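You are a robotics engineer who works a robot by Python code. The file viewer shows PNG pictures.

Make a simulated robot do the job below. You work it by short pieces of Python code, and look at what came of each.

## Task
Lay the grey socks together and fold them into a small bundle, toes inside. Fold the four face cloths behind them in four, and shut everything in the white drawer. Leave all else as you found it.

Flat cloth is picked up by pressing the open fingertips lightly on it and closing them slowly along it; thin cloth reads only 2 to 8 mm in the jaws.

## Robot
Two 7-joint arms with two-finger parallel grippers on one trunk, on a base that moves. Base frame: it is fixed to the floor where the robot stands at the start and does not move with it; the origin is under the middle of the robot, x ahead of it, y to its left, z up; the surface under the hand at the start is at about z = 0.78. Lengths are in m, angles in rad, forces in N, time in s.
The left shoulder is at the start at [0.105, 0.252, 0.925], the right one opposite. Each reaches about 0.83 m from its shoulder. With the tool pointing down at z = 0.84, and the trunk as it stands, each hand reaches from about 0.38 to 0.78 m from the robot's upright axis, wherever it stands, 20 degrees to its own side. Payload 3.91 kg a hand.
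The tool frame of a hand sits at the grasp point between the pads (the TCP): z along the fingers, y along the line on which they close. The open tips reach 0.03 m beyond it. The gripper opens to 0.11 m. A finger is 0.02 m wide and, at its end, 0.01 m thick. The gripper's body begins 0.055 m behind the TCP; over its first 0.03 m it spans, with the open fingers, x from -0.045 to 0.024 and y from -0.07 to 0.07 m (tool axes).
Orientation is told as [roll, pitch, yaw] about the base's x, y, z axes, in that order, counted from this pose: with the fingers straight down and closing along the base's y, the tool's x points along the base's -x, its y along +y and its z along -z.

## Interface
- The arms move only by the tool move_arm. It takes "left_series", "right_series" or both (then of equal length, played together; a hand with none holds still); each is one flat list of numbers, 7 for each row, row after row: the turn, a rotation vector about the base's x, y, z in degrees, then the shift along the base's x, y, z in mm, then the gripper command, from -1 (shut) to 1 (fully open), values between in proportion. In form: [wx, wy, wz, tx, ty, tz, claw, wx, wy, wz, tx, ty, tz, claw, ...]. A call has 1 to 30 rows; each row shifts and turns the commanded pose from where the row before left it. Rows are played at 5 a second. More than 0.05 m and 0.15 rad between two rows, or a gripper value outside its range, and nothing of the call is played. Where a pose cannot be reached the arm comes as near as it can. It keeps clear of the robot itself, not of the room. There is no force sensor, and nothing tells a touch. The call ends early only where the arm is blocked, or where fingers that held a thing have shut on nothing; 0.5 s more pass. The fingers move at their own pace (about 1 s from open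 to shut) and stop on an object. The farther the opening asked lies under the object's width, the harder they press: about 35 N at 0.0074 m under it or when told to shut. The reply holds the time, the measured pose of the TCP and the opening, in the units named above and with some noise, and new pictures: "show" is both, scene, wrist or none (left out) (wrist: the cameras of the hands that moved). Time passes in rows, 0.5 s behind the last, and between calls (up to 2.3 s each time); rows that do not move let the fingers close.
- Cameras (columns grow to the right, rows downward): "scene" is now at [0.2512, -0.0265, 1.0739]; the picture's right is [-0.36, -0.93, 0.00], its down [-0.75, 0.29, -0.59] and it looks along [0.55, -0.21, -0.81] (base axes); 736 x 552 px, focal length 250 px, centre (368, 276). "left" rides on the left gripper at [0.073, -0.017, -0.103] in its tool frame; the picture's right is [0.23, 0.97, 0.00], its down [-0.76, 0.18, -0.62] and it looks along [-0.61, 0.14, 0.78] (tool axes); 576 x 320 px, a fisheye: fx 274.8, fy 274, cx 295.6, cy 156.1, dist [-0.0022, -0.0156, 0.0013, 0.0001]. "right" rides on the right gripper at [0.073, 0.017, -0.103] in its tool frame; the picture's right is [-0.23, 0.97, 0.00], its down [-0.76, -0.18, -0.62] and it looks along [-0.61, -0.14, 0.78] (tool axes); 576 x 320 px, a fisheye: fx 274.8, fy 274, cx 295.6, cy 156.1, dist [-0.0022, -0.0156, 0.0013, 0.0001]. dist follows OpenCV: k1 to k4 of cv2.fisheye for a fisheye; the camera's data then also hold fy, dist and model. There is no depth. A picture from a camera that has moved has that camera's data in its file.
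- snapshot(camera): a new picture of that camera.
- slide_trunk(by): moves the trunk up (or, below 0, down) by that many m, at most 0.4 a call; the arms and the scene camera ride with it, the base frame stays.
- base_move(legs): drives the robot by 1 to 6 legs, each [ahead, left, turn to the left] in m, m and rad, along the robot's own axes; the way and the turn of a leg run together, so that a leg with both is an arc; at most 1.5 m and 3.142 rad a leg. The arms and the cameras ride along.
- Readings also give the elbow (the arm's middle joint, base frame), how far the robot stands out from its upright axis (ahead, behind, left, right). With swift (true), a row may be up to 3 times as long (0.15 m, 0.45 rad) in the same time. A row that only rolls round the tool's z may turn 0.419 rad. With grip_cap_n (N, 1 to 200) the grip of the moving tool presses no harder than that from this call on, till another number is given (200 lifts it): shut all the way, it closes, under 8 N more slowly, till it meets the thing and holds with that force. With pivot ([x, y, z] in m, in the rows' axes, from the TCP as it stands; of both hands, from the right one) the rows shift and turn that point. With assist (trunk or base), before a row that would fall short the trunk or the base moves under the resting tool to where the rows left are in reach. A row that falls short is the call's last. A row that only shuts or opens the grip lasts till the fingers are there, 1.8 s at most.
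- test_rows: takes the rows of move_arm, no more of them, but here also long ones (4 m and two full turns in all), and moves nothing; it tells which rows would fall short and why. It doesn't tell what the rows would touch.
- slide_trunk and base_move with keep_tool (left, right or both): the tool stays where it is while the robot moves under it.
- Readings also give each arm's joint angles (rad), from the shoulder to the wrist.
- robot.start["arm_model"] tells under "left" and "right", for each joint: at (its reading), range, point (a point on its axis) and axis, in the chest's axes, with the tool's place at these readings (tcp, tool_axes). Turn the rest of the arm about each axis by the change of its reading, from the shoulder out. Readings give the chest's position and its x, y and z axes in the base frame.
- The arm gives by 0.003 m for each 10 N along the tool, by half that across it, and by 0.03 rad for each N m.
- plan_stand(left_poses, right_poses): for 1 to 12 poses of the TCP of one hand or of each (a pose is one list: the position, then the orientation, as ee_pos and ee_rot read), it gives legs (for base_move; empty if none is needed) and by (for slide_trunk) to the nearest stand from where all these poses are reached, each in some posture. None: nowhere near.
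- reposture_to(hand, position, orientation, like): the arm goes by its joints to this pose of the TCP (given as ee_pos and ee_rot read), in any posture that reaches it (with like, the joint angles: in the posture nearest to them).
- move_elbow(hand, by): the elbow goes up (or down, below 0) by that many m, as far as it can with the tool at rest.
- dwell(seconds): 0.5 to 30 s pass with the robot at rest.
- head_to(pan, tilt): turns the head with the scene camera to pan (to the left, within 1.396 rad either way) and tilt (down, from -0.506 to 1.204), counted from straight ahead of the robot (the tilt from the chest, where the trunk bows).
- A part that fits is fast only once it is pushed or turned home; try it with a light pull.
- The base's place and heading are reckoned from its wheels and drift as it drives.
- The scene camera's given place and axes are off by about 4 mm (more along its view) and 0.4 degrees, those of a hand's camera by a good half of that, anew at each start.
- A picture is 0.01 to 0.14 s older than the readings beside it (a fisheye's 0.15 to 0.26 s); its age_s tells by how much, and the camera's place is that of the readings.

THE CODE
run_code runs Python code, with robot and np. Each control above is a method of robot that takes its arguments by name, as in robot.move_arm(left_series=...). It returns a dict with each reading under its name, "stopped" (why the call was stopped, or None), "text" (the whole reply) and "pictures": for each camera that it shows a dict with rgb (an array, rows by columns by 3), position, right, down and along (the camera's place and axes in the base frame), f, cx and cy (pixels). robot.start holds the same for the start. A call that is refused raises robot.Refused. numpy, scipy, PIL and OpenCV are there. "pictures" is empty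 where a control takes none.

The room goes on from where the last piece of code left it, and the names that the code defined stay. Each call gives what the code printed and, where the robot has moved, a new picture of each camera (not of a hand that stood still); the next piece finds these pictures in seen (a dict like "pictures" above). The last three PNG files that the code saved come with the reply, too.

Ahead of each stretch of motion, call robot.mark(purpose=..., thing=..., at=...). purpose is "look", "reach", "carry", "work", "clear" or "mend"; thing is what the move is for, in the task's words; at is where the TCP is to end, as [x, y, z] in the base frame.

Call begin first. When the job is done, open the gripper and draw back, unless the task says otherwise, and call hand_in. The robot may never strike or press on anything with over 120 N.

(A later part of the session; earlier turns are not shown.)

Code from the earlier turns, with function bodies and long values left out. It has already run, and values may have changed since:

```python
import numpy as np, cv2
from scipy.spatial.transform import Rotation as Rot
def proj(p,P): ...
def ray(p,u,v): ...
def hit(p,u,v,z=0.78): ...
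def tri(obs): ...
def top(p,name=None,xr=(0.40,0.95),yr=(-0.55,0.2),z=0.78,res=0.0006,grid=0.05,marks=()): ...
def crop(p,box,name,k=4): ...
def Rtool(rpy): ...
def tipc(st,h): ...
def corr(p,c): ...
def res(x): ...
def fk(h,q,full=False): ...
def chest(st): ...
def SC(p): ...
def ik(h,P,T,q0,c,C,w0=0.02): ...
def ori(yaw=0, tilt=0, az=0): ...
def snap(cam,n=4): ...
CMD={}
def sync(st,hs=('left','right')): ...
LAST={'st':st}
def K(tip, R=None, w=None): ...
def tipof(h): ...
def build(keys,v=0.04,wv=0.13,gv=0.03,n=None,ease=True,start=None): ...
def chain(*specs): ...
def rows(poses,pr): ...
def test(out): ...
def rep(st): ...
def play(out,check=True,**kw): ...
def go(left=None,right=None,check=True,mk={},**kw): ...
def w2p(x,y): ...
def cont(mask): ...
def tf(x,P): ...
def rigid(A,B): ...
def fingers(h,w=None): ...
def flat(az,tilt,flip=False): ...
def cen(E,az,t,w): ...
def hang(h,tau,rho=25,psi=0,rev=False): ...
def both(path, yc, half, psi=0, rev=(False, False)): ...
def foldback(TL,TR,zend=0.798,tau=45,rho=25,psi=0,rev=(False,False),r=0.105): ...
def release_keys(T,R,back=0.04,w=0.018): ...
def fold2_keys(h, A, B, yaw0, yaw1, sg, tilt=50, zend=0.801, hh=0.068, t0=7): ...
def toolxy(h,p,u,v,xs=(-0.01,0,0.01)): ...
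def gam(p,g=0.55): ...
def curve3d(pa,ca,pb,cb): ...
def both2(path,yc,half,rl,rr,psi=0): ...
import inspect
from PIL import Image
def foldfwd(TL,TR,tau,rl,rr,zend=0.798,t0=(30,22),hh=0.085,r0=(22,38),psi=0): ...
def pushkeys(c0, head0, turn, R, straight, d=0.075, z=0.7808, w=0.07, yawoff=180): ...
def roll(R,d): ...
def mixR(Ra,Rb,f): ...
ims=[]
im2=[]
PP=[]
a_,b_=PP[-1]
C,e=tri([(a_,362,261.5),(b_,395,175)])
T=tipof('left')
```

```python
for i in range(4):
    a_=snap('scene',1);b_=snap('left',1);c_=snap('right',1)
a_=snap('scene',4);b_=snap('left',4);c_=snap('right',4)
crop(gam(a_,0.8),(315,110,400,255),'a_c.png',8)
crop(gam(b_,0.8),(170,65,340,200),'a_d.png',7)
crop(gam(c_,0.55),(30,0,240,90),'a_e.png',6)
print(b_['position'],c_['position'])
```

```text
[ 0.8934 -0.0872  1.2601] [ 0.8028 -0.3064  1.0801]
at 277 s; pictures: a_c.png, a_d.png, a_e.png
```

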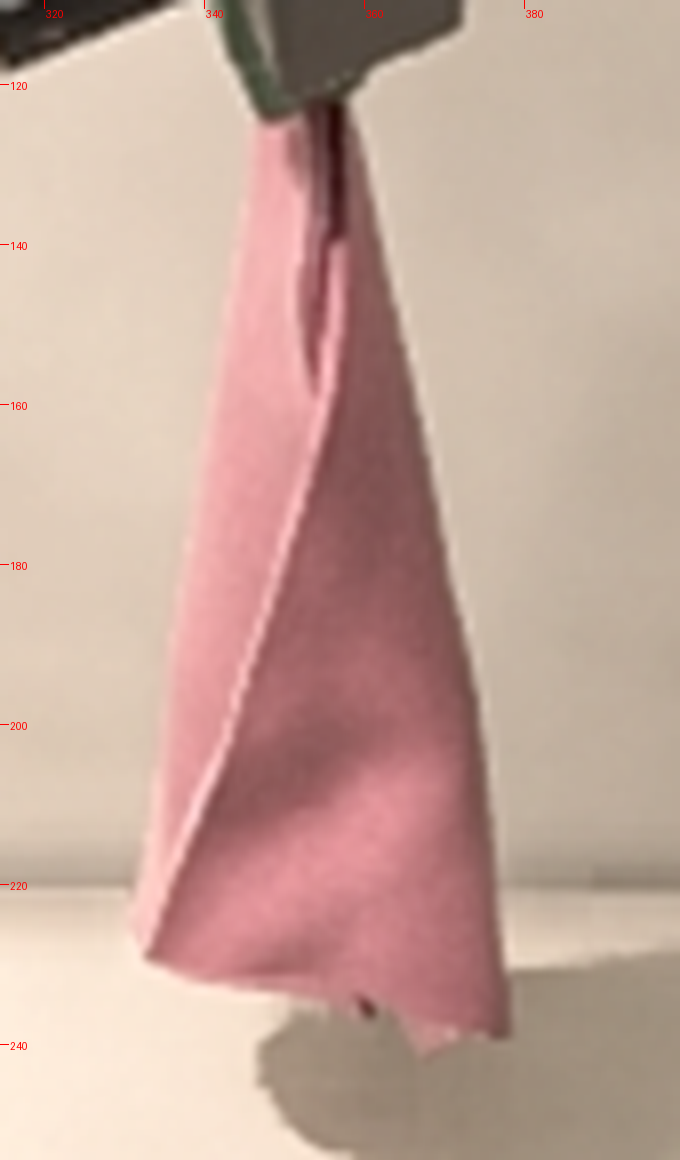

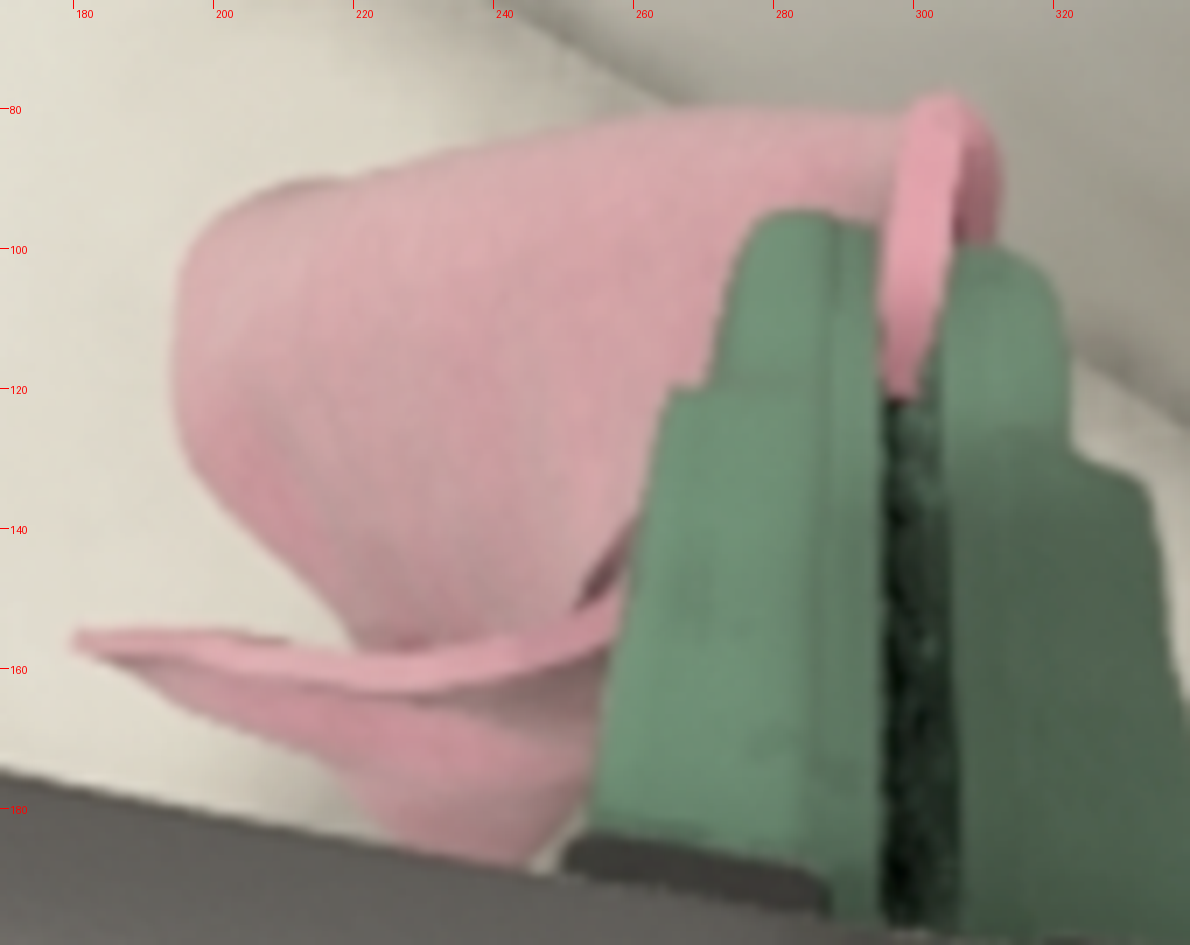

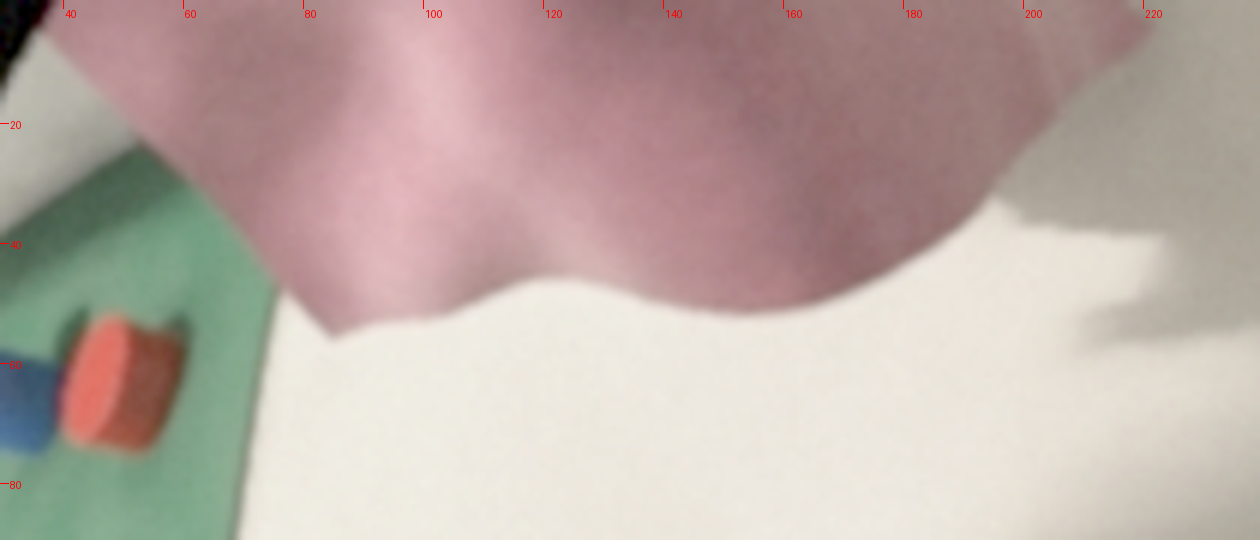

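```python
print(tri([(a_,332.5,229),(b_,180,156)]));print(tri([(a_,332.5,229),(c_,85,56)]));print(tri([(b_,180,156),(c_,85,56)]))
curve3d(a_,[(336,220),(341,207),(346,190),(351,174)],b_,[(180,156),(200,157),(225,161),(245,158),(258,153)])
print('lower hem')
curve3d(c_,[(92,53),(102,52),(121,45),(140,49),(155,52),(175,47)],a_,[(332.5,229),(340,232),(350,233),(360,235),(370,238),(378,239)])
print('upper hem, right cam')
curve3d(c_,[(70,39),(55,22),(40,7)],a_,[(332.5,229),(336,220),(341,207),(346,190),(351,174)])
print('left bulge',tri([(a_,331,225),(b_,194,120)]))
```

```text
(array([ 0.89626349, -0.08218344,  0.92564223]), [array([-0.8,  0.1]), array([1.2, 0.4])])
(array([ 0.89505869, -0.08458381,  0.92246759]), [array([0.5, 1.6]), array([-2. , -2.5])])
(array([ 0.89563987, -0.08022015,  0.91599128]), [array([-0.3,  0.3]), array([ 0.2, -0.5])])
[336. 220.] [ 0.9009 -0.0928  0.9461] [191. 157.] 0.3
[341. 207.] [ 0.9052 -0.1053  0.9752] [204. 158.] 0.3
[346. 190.] [ 0.908  -0.1175  1.0114] [221. 160.] 0.3
[351. 174.] [ 0.9148 -0.1284  1.0395] [241. 159.] 0.1
lower hem
[92. 53.] [ 0.8927 -0.0982  0.9209] [339. 232.] 0.1
[102.  52.] [ 0.8909 -0.1124  0.9199] [346. 233.] 0.1
[121.  45.] [ 0.8968 -0.128   0.9107] [354. 234.] 0.0
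[140.  49.] [ 0.888  -0.1525  0.9102] [365. 237.] 0.2
[155.  52.] [ 0.8817 -0.1702  0.9105] [374. 238.] 0.1
[175.  47.] [ 0.8889 -0.1811  0.8996] [378. 239.] 2.8
upper hem, right cam
[70. 39.] [ 0.9    -0.0935  0.9481] [336. 220.] 0.1
[55. 22.] [ 0.9035 -0.1056  0.9764] [341. 207.] 0.1
[40.  7.] [ 0.9061 -0.1137  0.9998] [344. 196.] 0.4
left bulge (array([ 0.94697041, -0.07454329,  0.8919813 ]), [array([ 0.4, -0. ]), array([-0.6, -0.2])])
at 277 s; pictures: none, as the robot has not moved
```

```python
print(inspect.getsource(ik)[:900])
print([j['range'] for j in robot.start['arm_model']['left']['joints']] if isinstance(robot.start['arm_model']['left'],dict) and 'joints' in robot.start['arm_model']['left'] else robot.start['arm_model']['left'])
for tip,yaw,tl,az in (((0.94,-0.05,1.11),225,35,35),((0.94,0.0,1.11),225,35,45),((0.94,0.03,1.11),225,35,55),((0.94,0.03,1.11),235,35,55),((0.94,0.03,1.11),220,38,65),((0.94,0.06,1.11),215,40,70),((0.94,-0.05,1.11),240,40,30)):
    print(tip,yaw,tl,az,end=' ');test(build(dict(left=[K(tip,ori(yaw,tl,az))])))
```

```text
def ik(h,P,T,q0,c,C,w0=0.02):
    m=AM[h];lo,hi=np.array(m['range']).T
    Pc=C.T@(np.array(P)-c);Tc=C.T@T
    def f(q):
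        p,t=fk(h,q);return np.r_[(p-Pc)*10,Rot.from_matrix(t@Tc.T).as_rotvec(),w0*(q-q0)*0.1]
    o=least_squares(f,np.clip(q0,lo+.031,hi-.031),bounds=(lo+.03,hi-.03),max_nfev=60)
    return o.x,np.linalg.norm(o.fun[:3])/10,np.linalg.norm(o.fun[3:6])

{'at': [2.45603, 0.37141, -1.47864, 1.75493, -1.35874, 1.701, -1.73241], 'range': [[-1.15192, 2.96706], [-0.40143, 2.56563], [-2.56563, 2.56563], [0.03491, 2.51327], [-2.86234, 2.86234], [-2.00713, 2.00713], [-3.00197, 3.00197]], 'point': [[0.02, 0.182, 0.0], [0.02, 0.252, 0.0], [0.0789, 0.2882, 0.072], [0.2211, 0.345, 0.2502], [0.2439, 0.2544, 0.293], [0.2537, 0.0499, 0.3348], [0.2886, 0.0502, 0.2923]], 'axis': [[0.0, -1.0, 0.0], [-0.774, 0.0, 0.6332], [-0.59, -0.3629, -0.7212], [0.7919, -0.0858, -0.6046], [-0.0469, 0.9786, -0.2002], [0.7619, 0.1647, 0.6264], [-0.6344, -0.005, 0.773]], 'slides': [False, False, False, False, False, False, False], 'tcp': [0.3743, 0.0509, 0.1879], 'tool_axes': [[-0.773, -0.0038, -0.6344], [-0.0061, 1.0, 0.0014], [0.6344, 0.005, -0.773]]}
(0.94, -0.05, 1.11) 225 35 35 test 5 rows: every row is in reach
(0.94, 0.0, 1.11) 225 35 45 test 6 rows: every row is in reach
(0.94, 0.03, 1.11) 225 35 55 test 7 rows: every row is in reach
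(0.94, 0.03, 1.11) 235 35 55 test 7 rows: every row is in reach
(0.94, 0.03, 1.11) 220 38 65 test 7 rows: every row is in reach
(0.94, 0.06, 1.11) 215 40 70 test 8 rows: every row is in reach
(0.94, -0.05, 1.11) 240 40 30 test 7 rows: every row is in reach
at 277 s; pictures: scene
```

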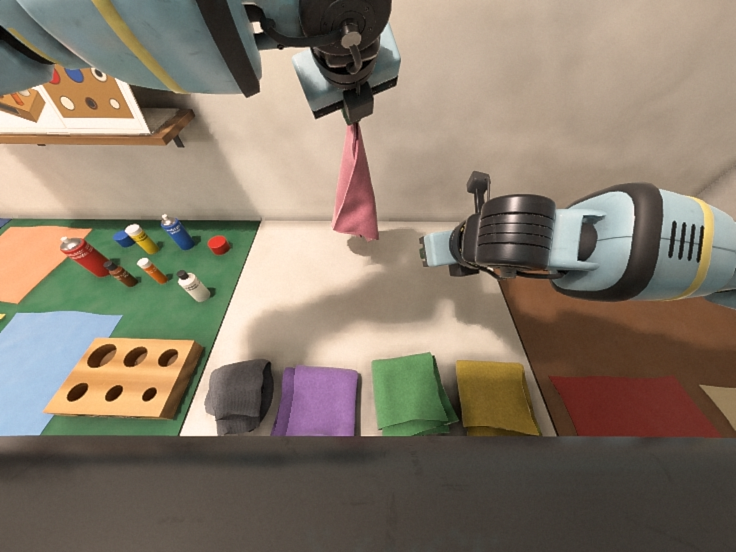

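```python
robot.mark(purpose='reach',thing='pink face cloth',at=[0.78,-0.06,0.97])
go(left=[K((0.94,0.02,1.115),ori(228,36,62))],right=[K([0.80,-0.06,0.95],ori(-182,52,-2),0.034)],n=15)
robot.dwell(seconds=0.5)
for i in range(4):
    a_=snap('scene',1);b_=snap('left',1);c_=snap('right',1)
a_=snap('scene',3);b_=snap('left',3);c_=snap('right',3)
crop(gam(a_,0.8),(215,110,335,265),'a_c.png',7)
Image.fromarray(gam(b_,0.8)['rgb']).resize((1152,640),Image.LANCZOS).save('a_d.png')
Image.fromarray(gam(c_,0.7)['rgb']).resize((1152,640),Image.LANCZOS).save('a_e.png')
```

```text
test 15 rows: every row is in reach
left tip [0.938  0.0216 1.1182] err mm [-1.9  1.7  3.2] rot err [-0.4 -0.3  0.7] w 0.0026 q [ 2.53  0.2  -1.87  1.19 -1.64  1.84  1.72] elb [0.68 0.14 1.28]
right tip [ 0.7986 -0.0605  0.9516] err mm [-1.4 -0.4  1.7] rot err [-0.1  0.2 -0. ] w 0.0326 q [ 2.13 -0.07 -1.77  1.87 -2.38  1.71  1.97] elb [ 0.7  -0.35  1.15]
clock 280.7 chest [0.3539, -0.1378, 1.1418] stopped None
at 287 s; pictures: scene, right, left, a_c.png, a_d.png, a_e.png
```

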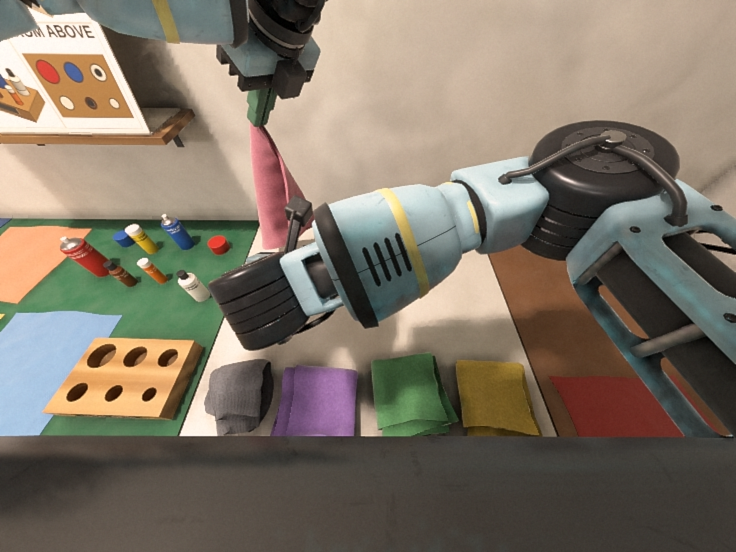

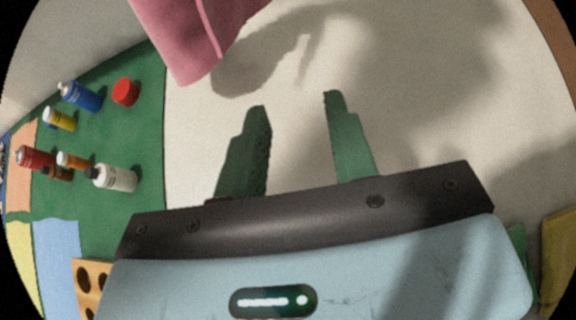

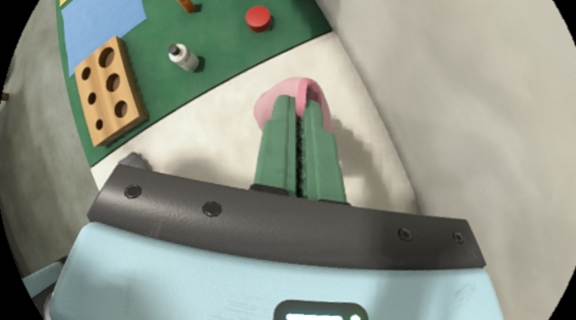

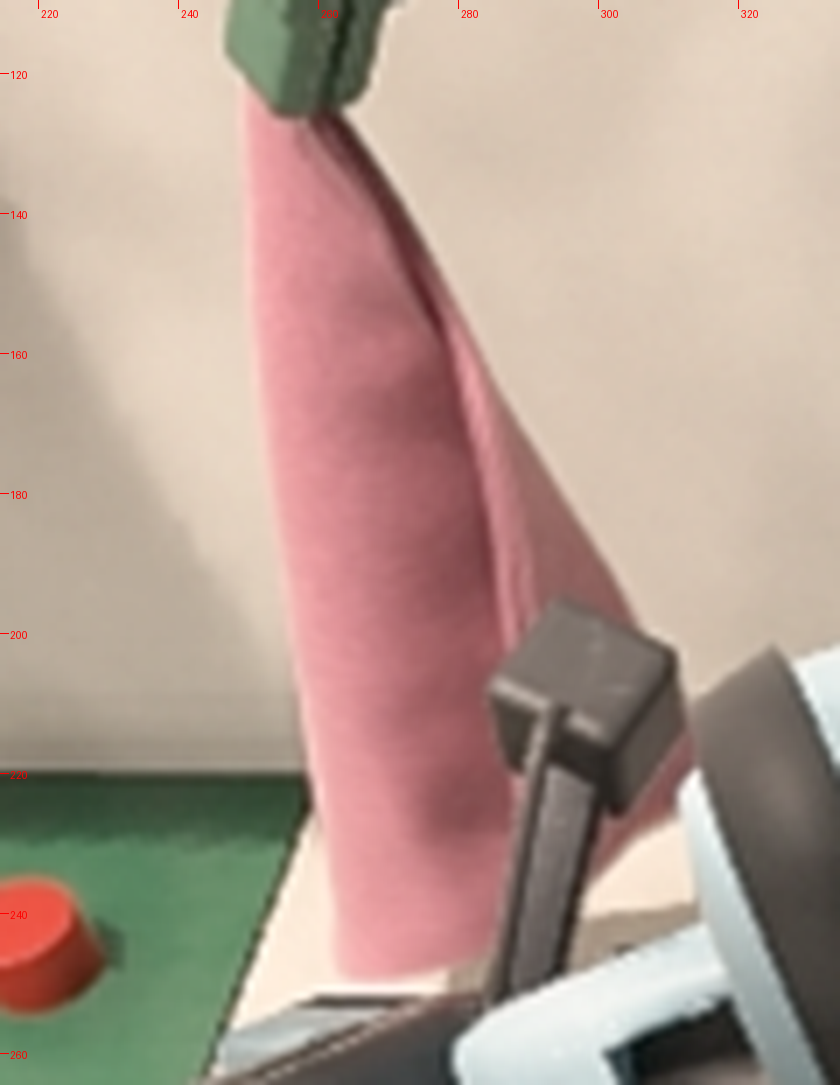

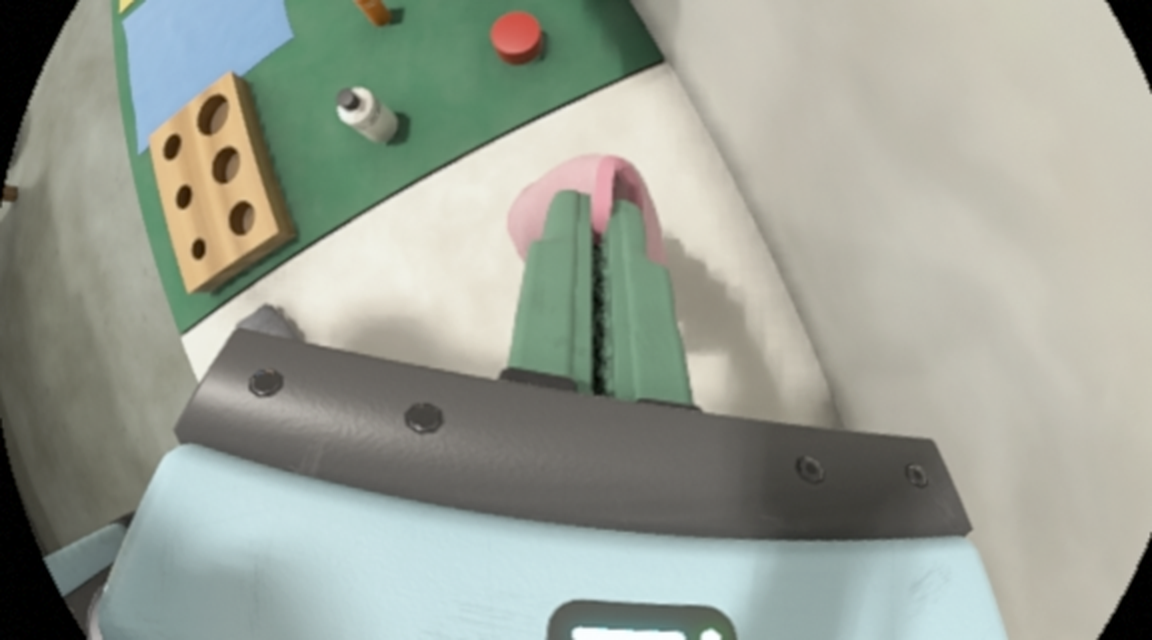

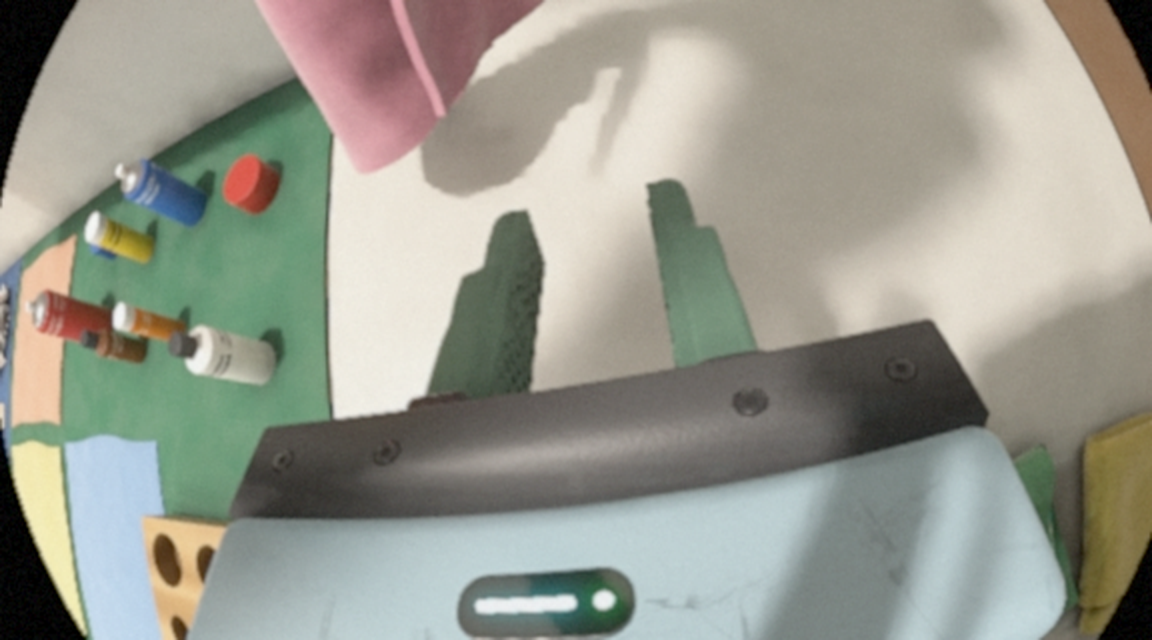

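```python
T=np.array(LAST['st']['left_ee_pos'])+0.03*CMD['left'][1][:,2]
d=ray(c_,221,58);o=c_['position']
for t in np.arange(0.17,0.27,0.01):
    P=o+t*d/np.linalg.norm(d);print(P.round(4),round(np.linalg.norm(P-T),4),proj(a_,P).round(1),proj(b_,P).round(1))
curve3d(c_,[(199,0),(203,15),(210,33)],a_,[(279,157),(283,175),(286,190),(288,205),(289,225)])
crop(gam(c_,0.7),(150,0,330,110),'a_c.png',6)
```

```text
[ 0.8405 -0.0235  0.9643] 0.1878 [295.7 234.6] [238.3 202.7]
[ 0.8465 -0.0204  0.9569] 0.1903 [295.4 235.3] [242.6 196.9]
[ 0.8524 -0.0174  0.9494] 0.1933 [295.2 236. ] [246.8 191.2]
[ 0.8584 -0.0144  0.942 ] 0.1967 [294.9 236.6] [250.9 185.8]
[ 0.8643 -0.0114  0.9346] 0.2006 [294.7 237.2] [254.9 180.6]
[ 0.8703 -0.0083  0.9271] 0.205 [294.5 237.8] [258.7 175.5]
[ 0.8763 -0.0053  0.9197] 0.2097 [294.3 238.4] [262.3 170.6]
[ 0.8822 -0.0023  0.9123] 0.2147 [294.1 238.9] [265.9 165.9]
[8.882e-01 7.000e-04 9.048e-01] 0.2202 [293.9 239.4] [269.3 161.4]
[0.8942 0.0038 0.8974] 0.2259 [293.7 239.9] [272.6 157. ]
[199.   0.] [1.0304 0.0452 0.8668] [288. 211.] 0.1
[203.  15.] [0.9981 0.039  0.8662] [289. 219.] 0.8
[210.  33.] [8.936e-01 2.000e-04 9.378e-01] [289. 225.] 8.1
at 287 s; pictures: a_c.png
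```

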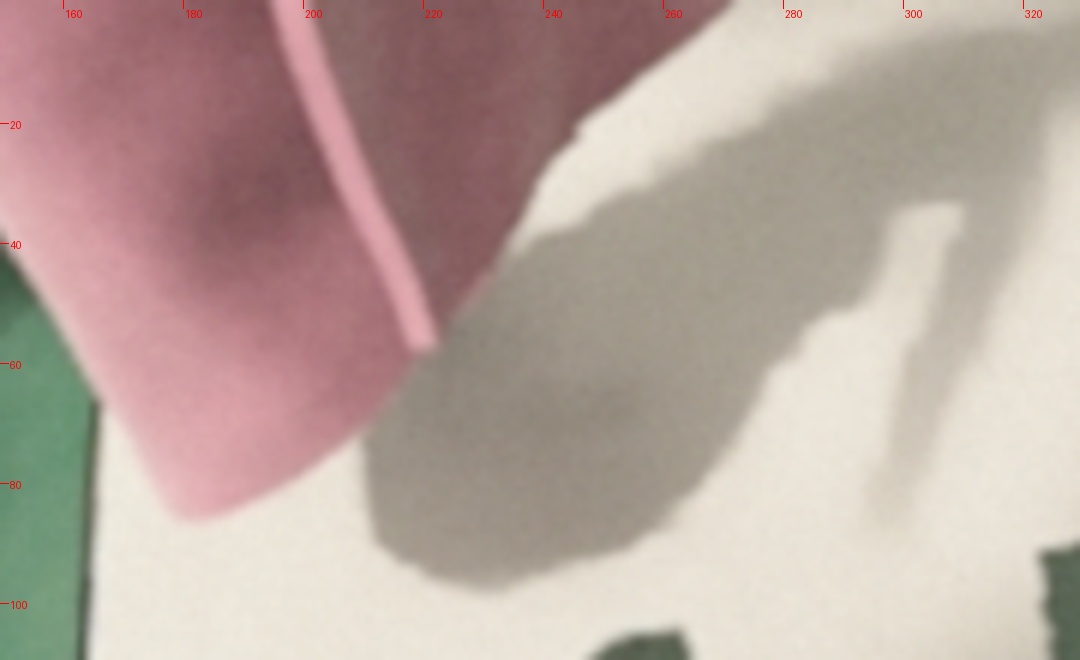

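```python
robot.mark(purpose='reach',thing='pink face cloth',at=[0.884,-0.003,0.944])
c1_=c_
for az,tl in ((-12,56),(-8,54),(-4,52)):
    Rg=ori(-180+az,tl,az);G=np.array([0.909,-0.008,0.928])
    if test(build(dict(right=[K(G-0.055*Rg[:,2],Rg,0.03),K(G+0.01*Rg[:,2],Rg,0.03)]))):
        print(az,tl);go(right=[K(G-0.055*Rg[:,2],Rg,0.03)],v=0.025,check=False);break
c_=snap('right',4);a_=snap('scene',3)
crop(gam(c_,0.7),(200,0,400,160),'a_c.png',5)
```

```text
test 5 rows: right hand would fall short: row 3 (row 3: the arm would meet the robot's body; short by 0.01 m and 0.017 rad; another posture of the arm reaches the last pose; with assist the robot looks for a place from which the rows are in reach)
test 5 rows: every row is in reach
-8 54
left tip [0.9378 0.0207 1.118 ] err mm [-2.1  0.8  3. ] rot err [-0.4 -0.3  0.6] w 0.0026 q [ 2.53  0.2  -1.87  1.19 -1.64  1.84  1.72] elb [0.68 0.14 1.28]
right tip [ 0.863  -0.0018  0.9617] err mm [-2.  -0.2  1.3] rot err [ 0.1 -0.1  0.4] w 0.0294 q [ 2.06 -0.26 -1.71  1.42 -2.45  1.66  1.81] elb [ 0.68 -0.28  1.13]
clock 288.5 chest [0.3538, -0.1378, 1.1418] stopped None
at 290 s; pictures: scene, right, a_c.png
```

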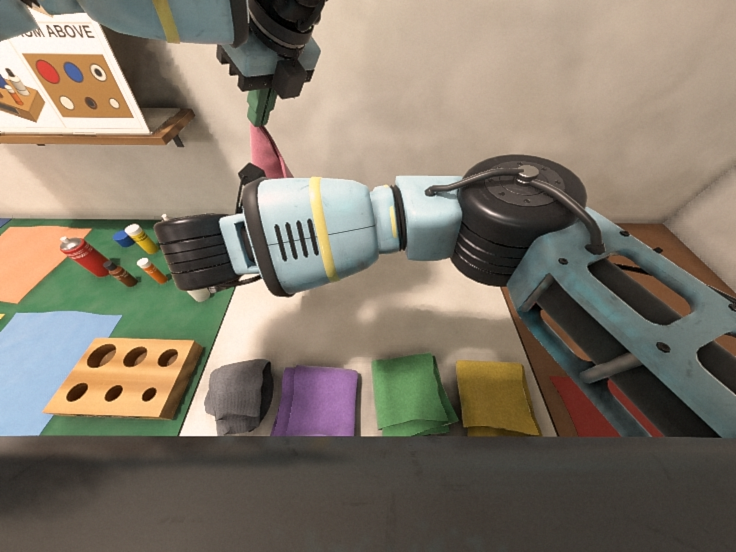

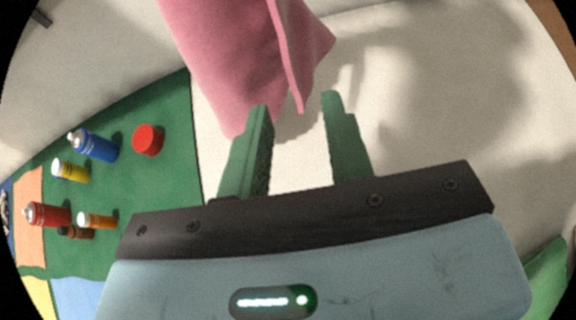

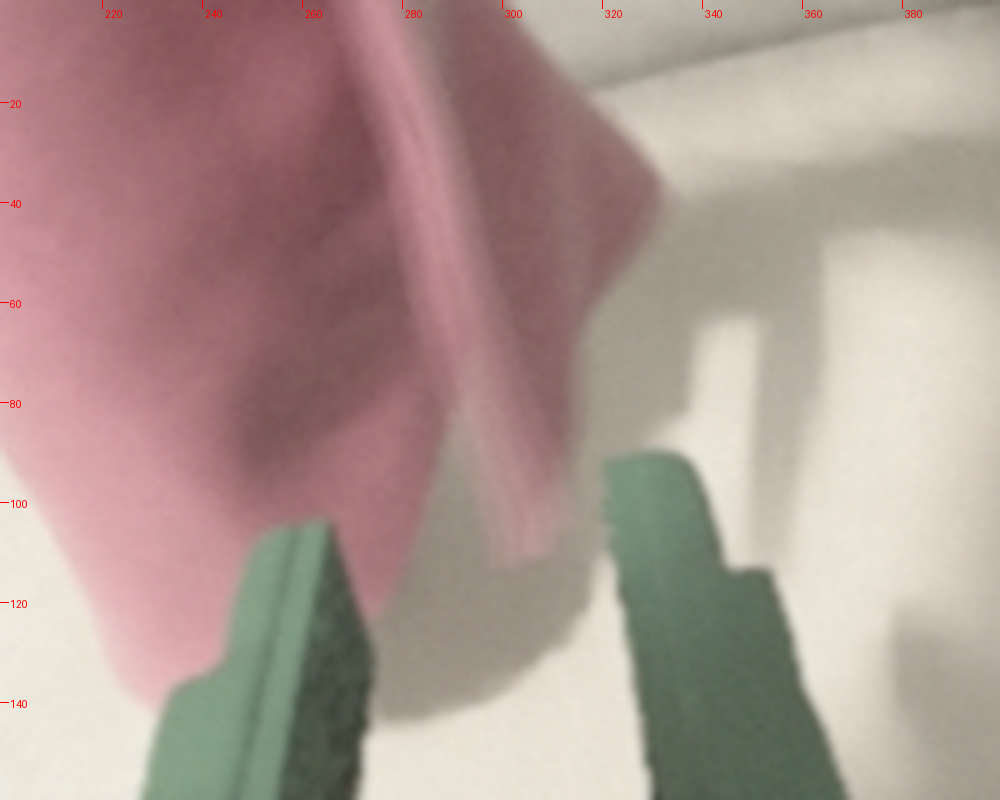

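```python
C,e=tri([(c1_,220,57),(c_,305,111)]);print(C.round(4),e,np.linalg.norm(C-T))
print('upper');curve3d(c1_,[(210,33),(203,15),(199,0)],c_,[(305,111),(296,80),(288,50),(280,20),(274,0)])
print('lower');curve3d(c1_,[(232,44),(239,30),(246,20),(260,8)],c_,[(309,108),(314,85),(316,65),(324,52),(332,38)])
P,R,w=CMD['right'];print('corner in tool',(R.T@(C-P)).round(4))
```

```text
[ 0.8825 -0.0046  0.917 ] [array([ 1.3, -2.9]), array([-1.2,  3.4])] 0.21045376210101127
upper
[210.  33.] [ 0.8844 -0.0072  0.9442] [300.  94.] 0.2
[203.  15.] [ 0.891  -0.0081  0.9587] [294.  74.] 0.0
[199.   0.] [ 0.8988 -0.009   0.9679] [289.  55.] 0.1
lower
[232.  44.] [ 0.8951 -0.0127  0.9108] [311. 100.] 0.3
[239.  30.] [ 0.9093 -0.0199  0.9101] [314.  83.] 0.2
[246.  20.] [ 0.9263 -0.0253  0.9028] [316.  69.] 0.3
[260.   8.] [ 0.9478 -0.0385  0.8927] [324.  52.] 0.0
corner in tool [-0.0246  0.0003  0.0699]
at 290 s; pictures: none, as the robot has not moved
```

```python
G=np.array([0.912,-0.014,0.928])
play(chain((dict(right=[K(G,Rg,0.024)]),dict(n=4)),(dict(right=[K(G+0.002*Rg[:,2],Rg,0.0)]),dict(n=3,ease=False))))
c_=snap('right',2)
crop(gam(c_,0.7),(200,0,400,200),'a_c.png',5)
```

```text
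test 7 rows: every row is in reach
left tip [0.9379 0.0208 1.1178] err mm [-2.   0.9  2.8] rot err [-0.4 -0.3  0.6] w 0.0026 q [ 2.53  0.2  -1.87  1.19 -1.64  1.84  1.72] elb [0.68 0.14 1.28]
right tip [ 0.9122 -0.0143  0.9278] err mm [-1.5 -0.2  0.9] rot err [-0.  -0.   0.2] w 0.0032 q [ 2.   -0.25 -1.76  1.27 -2.5   1.51  1.75] elb [ 0.68 -0.29  1.11]
clock 292.7 chest [0.3539, -0.1377, 1.1418] stopped None
at 294 s; pictures: scene, right, a_c.png
```

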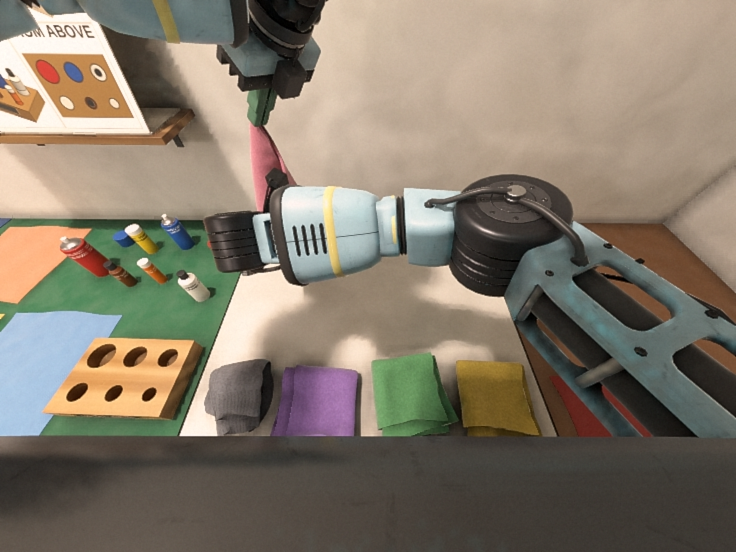

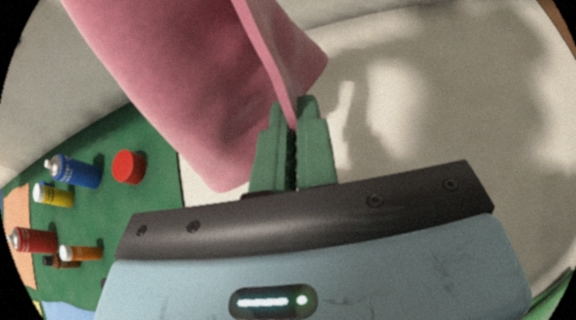

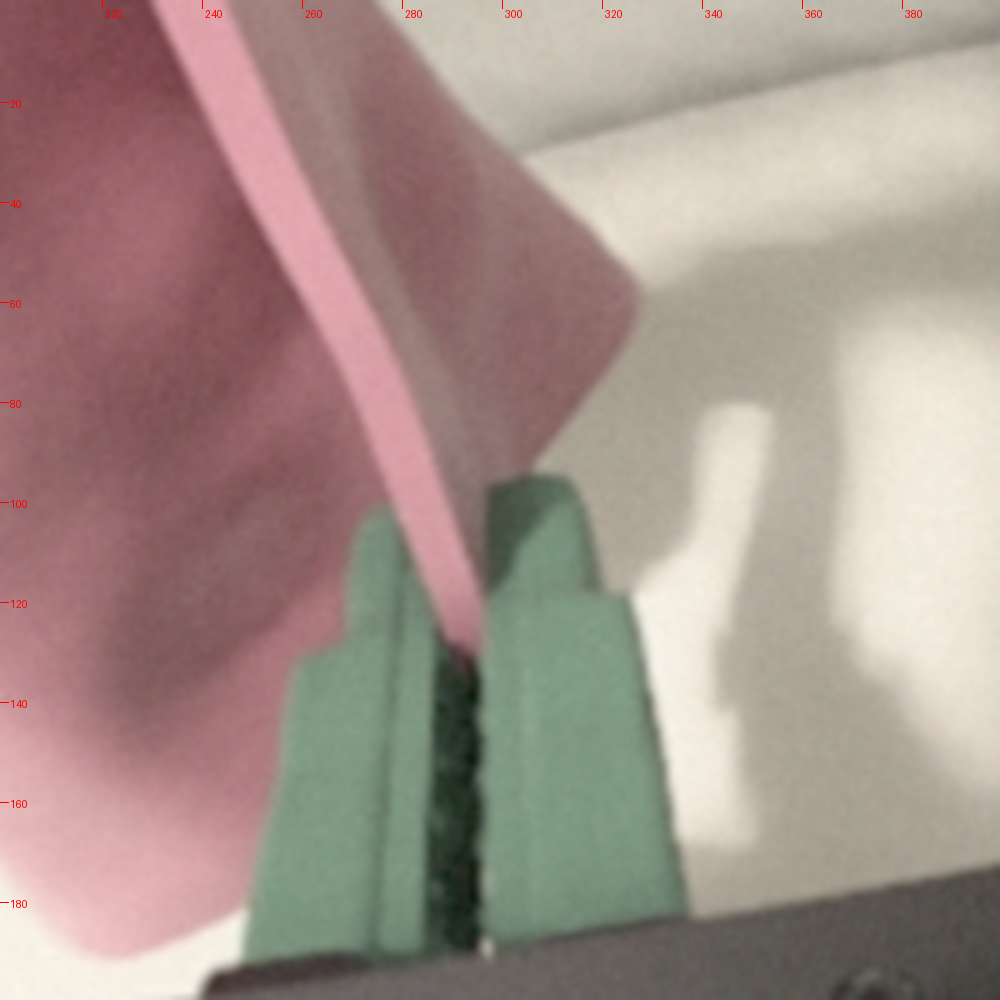

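```python
robot.mark(purpose='work',thing='pink face cloth',at=[0.745,-0.22,1.085])
RL=hang('left',20,24);RR=hang('right',20,8)
L0=tipof('left');R0_=tipof('right');L1=np.array([0.755,-0.119,1.06]);R1=np.array([0.755,-0.321,1.06])
kl=[];kr=[]
RLa=[ori(190,38,25),ori(150,36,0),ori(115,33,-30),RL];RRa=[ori(-168,48,5),ori(-140,38,15),ori(-112,28,20),RR]
for f,Ra,Rb in zip((0.25,0.5,0.75,1.0),RLa,RRa):
    L=L0+(L1-L0)*f;g=min(1,f*1.15);u=(R0_-L0)*(1-g)+(R1-L1)*g;u=u/np.linalg.norm(u)*(0.194+0.008*f)
    kl.append(K(L,Ra));kr.append(K(L+u,Rb));print(L.round(3),(L+u).round(3))
go(left=kl,right=kr,v=0.03,wv=0.135)
ps=snap('scene',1)
for i in range(3): ps=snap('scene',2)
crop(gam(ps,0.7),(280,150,560,350),'a_c.png',4)
```

```text
[ 0.894 -0.015  1.101] [ 0.87  -0.117  0.935]
[ 0.847 -0.05   1.088] [ 0.833 -0.218  0.984]
[ 0.801 -0.084  1.074] [ 0.797 -0.282  1.045]
[ 0.755 -0.119  1.06 ] [ 0.755 -0.321  1.06 ]
test 19 rows: every row is in reach
left tip [ 0.7528 -0.1181  1.0631] err mm [-2.1  0.7  3.2] rot err [0.1 0.5 0.7] w 0.0026 q [ 2.44  0.63 -1.61  2.15 -1.53  1.14 -0.01] elb [0.65 0.28 1.25]
right tip [ 0.7533 -0.3217  1.0618] err mm [-1.7 -0.7  1.8] rot err [ 0.2  0.  -0.2] w 0.0032 q [ 2.55  0.9  -1.7   2.2  -1.45  1.36 -0.3 ] elb [ 0.56 -0.64  1.24]
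clock 298.4 chest [0.3535, -0.1378, 1.1433] stopped None
at 301 s; pictures: scene, right, left, a_c.png
```

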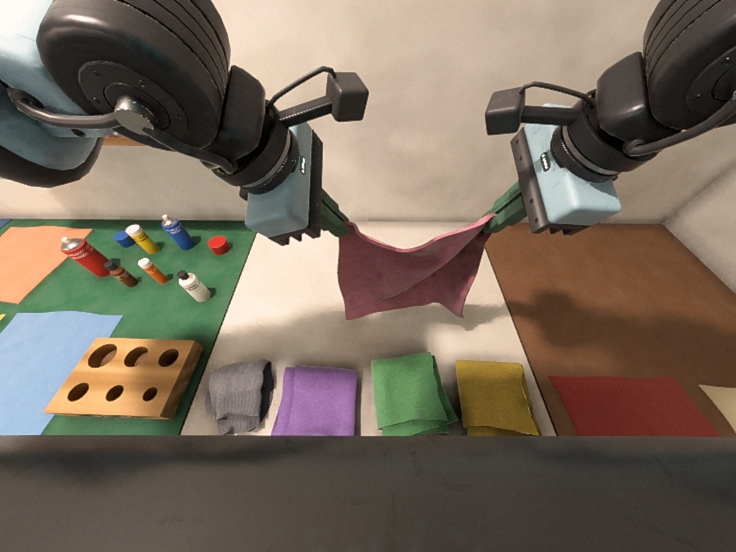

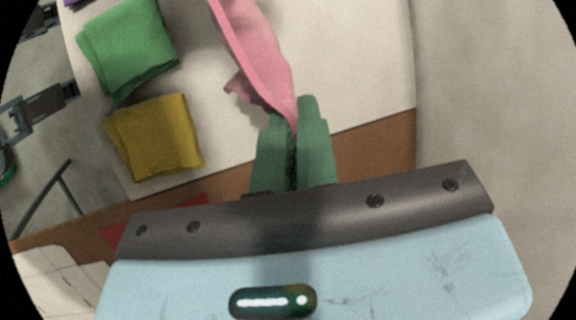

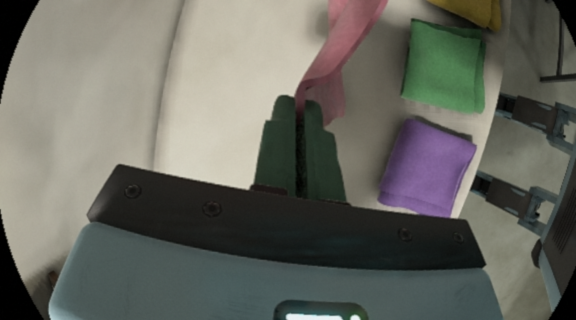

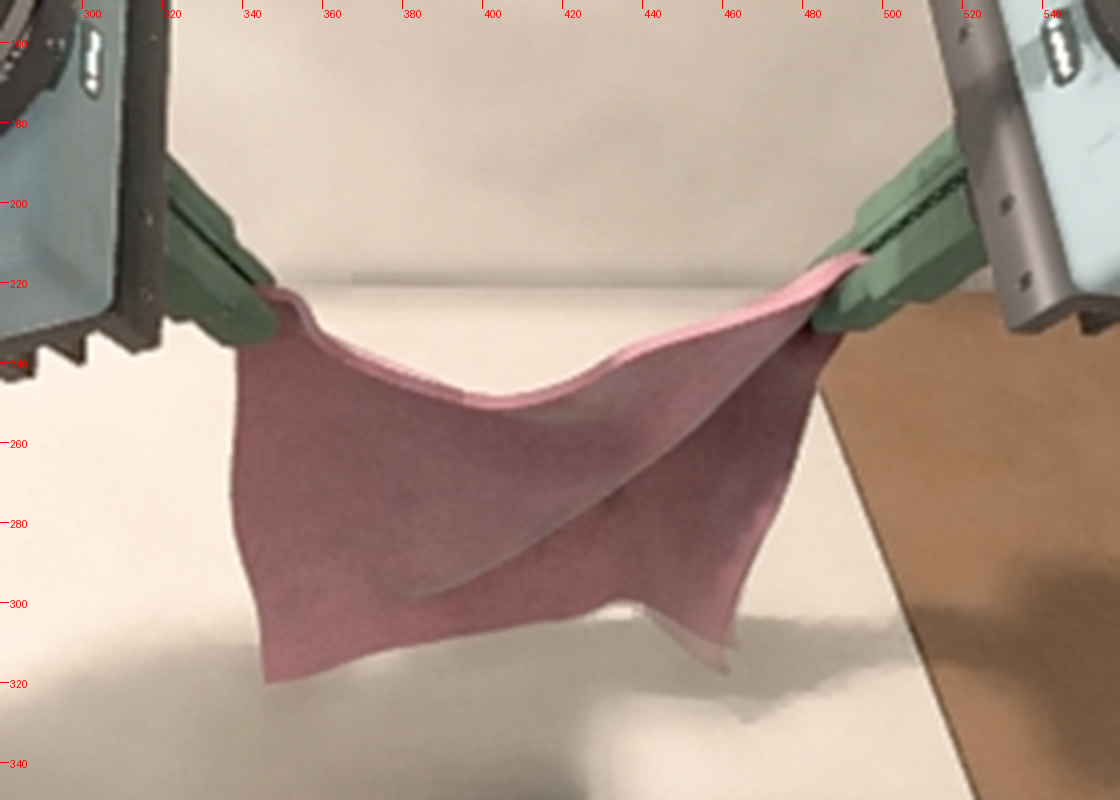

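```python
ks=both2([(0.738,1.048,14)],-0.22,0.109,26,-6)
go(**ks,n=5)
for i in range(3): ps=snap('scene',2)
crop(gam(ps,0.7),(280,150,560,350),'a_c.png',4)
```

```text
test 5 rows: every row is in reach
left tip [ 0.7355 -0.1096  1.0514] err mm [-2.6  1.2  3.4] rot err [0.1 0.3 1. ] w 0.0026 q [ 2.4   0.68 -1.59  2.17 -1.45  1.12 -0.04] elb [0.64 0.29 1.23]
right tip [ 0.7364 -0.3297  1.0488] err mm [-1.7 -0.7  0.8] rot err [ 0.  -0.1 -0.1] w 0.0032 q [ 2.58  0.74 -1.75  2.17 -1.4   1.56 -0.2 ] elb [ 0.59 -0.6   1.27]
clock 303.2 chest [0.3534, -0.1378, 1.1432] stopped None
at 304 s; pictures: scene, right, left, a_c.png
```

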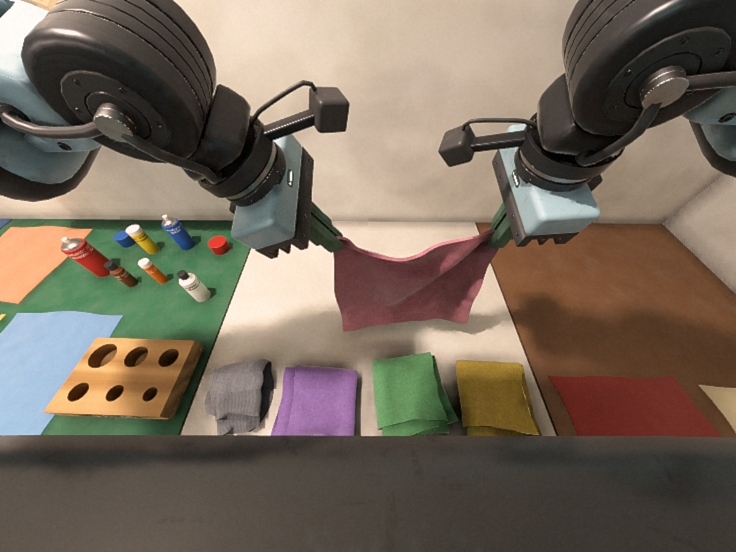

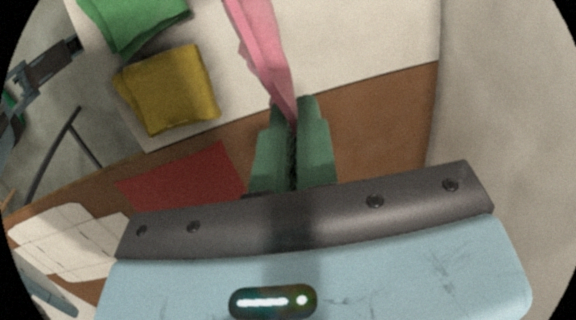

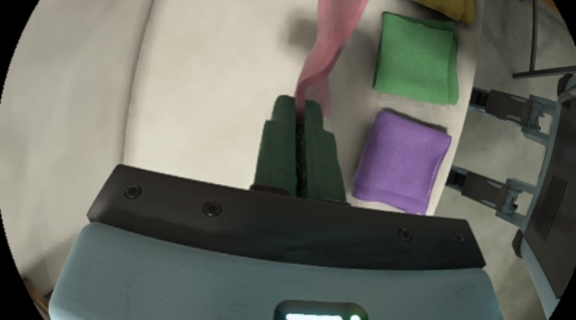

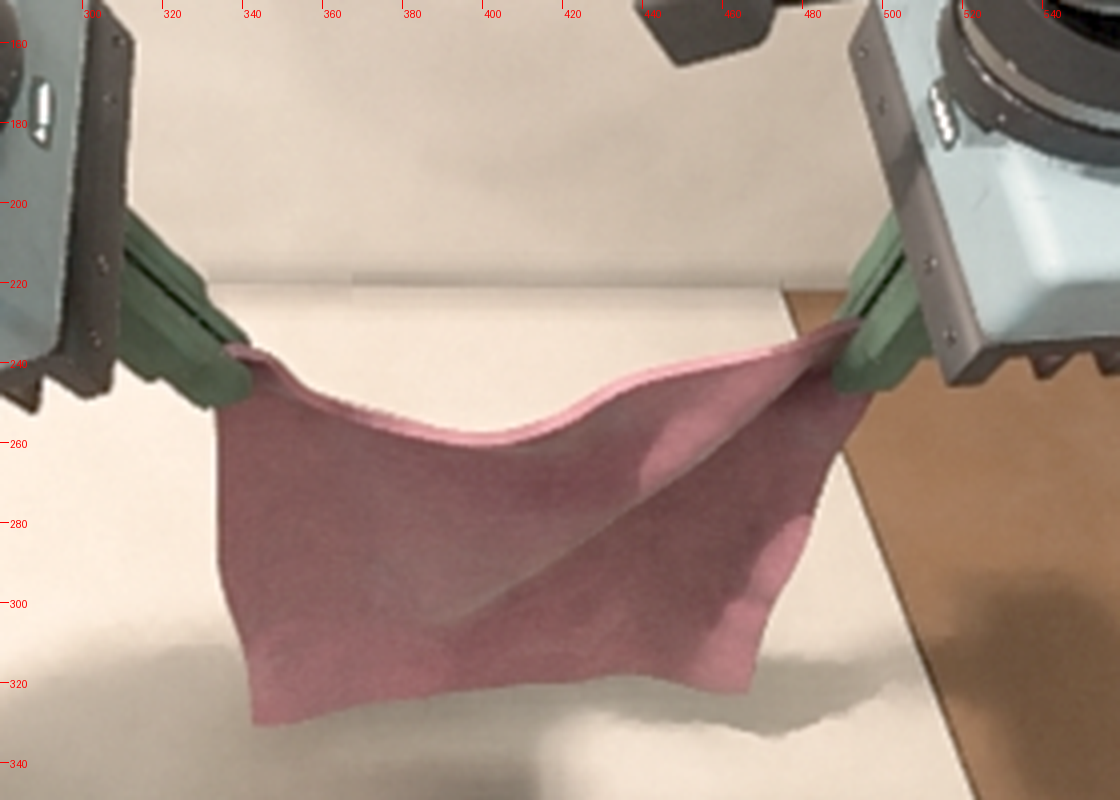

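```python
ks=both2([(0.745,1.032,14),(0.778,1.006,12),(0.83,0.952,8),(0.872,0.905,5)],-0.22,0.112,26,-6)
ks['right']=[K(k[0]+[0,0,-0.012],k[1]) for k in ks['right']]
go(**ks,v=0.025)
ps=snap('scene',4);pl=snap('left',4);pr=snap('right',4)
top(gam(ps,0.8),'a_scene.png',xr=(0.66,0.98),yr=(-0.42,-0.02),z=0.781,res=0.0005,grid=0.02)
top(gam(pl,0.7),'a_left.png',xr=(0.66,0.98),yr=(-0.42,-0.02),z=0.781,res=0.0005,grid=0.02)
top(gam(pr,0.8),'a_right.png',xr=(0.66,0.98),yr=(-0.42,-0.02),z=0.781,res=0.0005,grid=0.02)
```

```text
test 10 rows: every row is in reach
left tip [ 0.8699 -0.1068  0.9082] err mm [-2.   1.   3.2] rot err [0.3 0.4 0.5] w 0.0026 q [ 2.08  0.52 -1.71  1.59 -1.39  1.02 -0.54] elb [0.69 0.25 1.14]
right tip [ 0.8708 -0.3326  0.8933] err mm [-1.3 -0.6  0.3] rot err [ 0.1 -0.2 -0.1] w 0.0029 q [ 2.22  0.53 -1.89  1.58 -1.55  1.38 -0.56] elb [ 0.66 -0.54  1.18]
clock 306.3 chest [0.3536, -0.1378, 1.1432] stopped None
at 308 s; pictures: scene, right, left, a_scene.png, a_left.png, a_right.png
```

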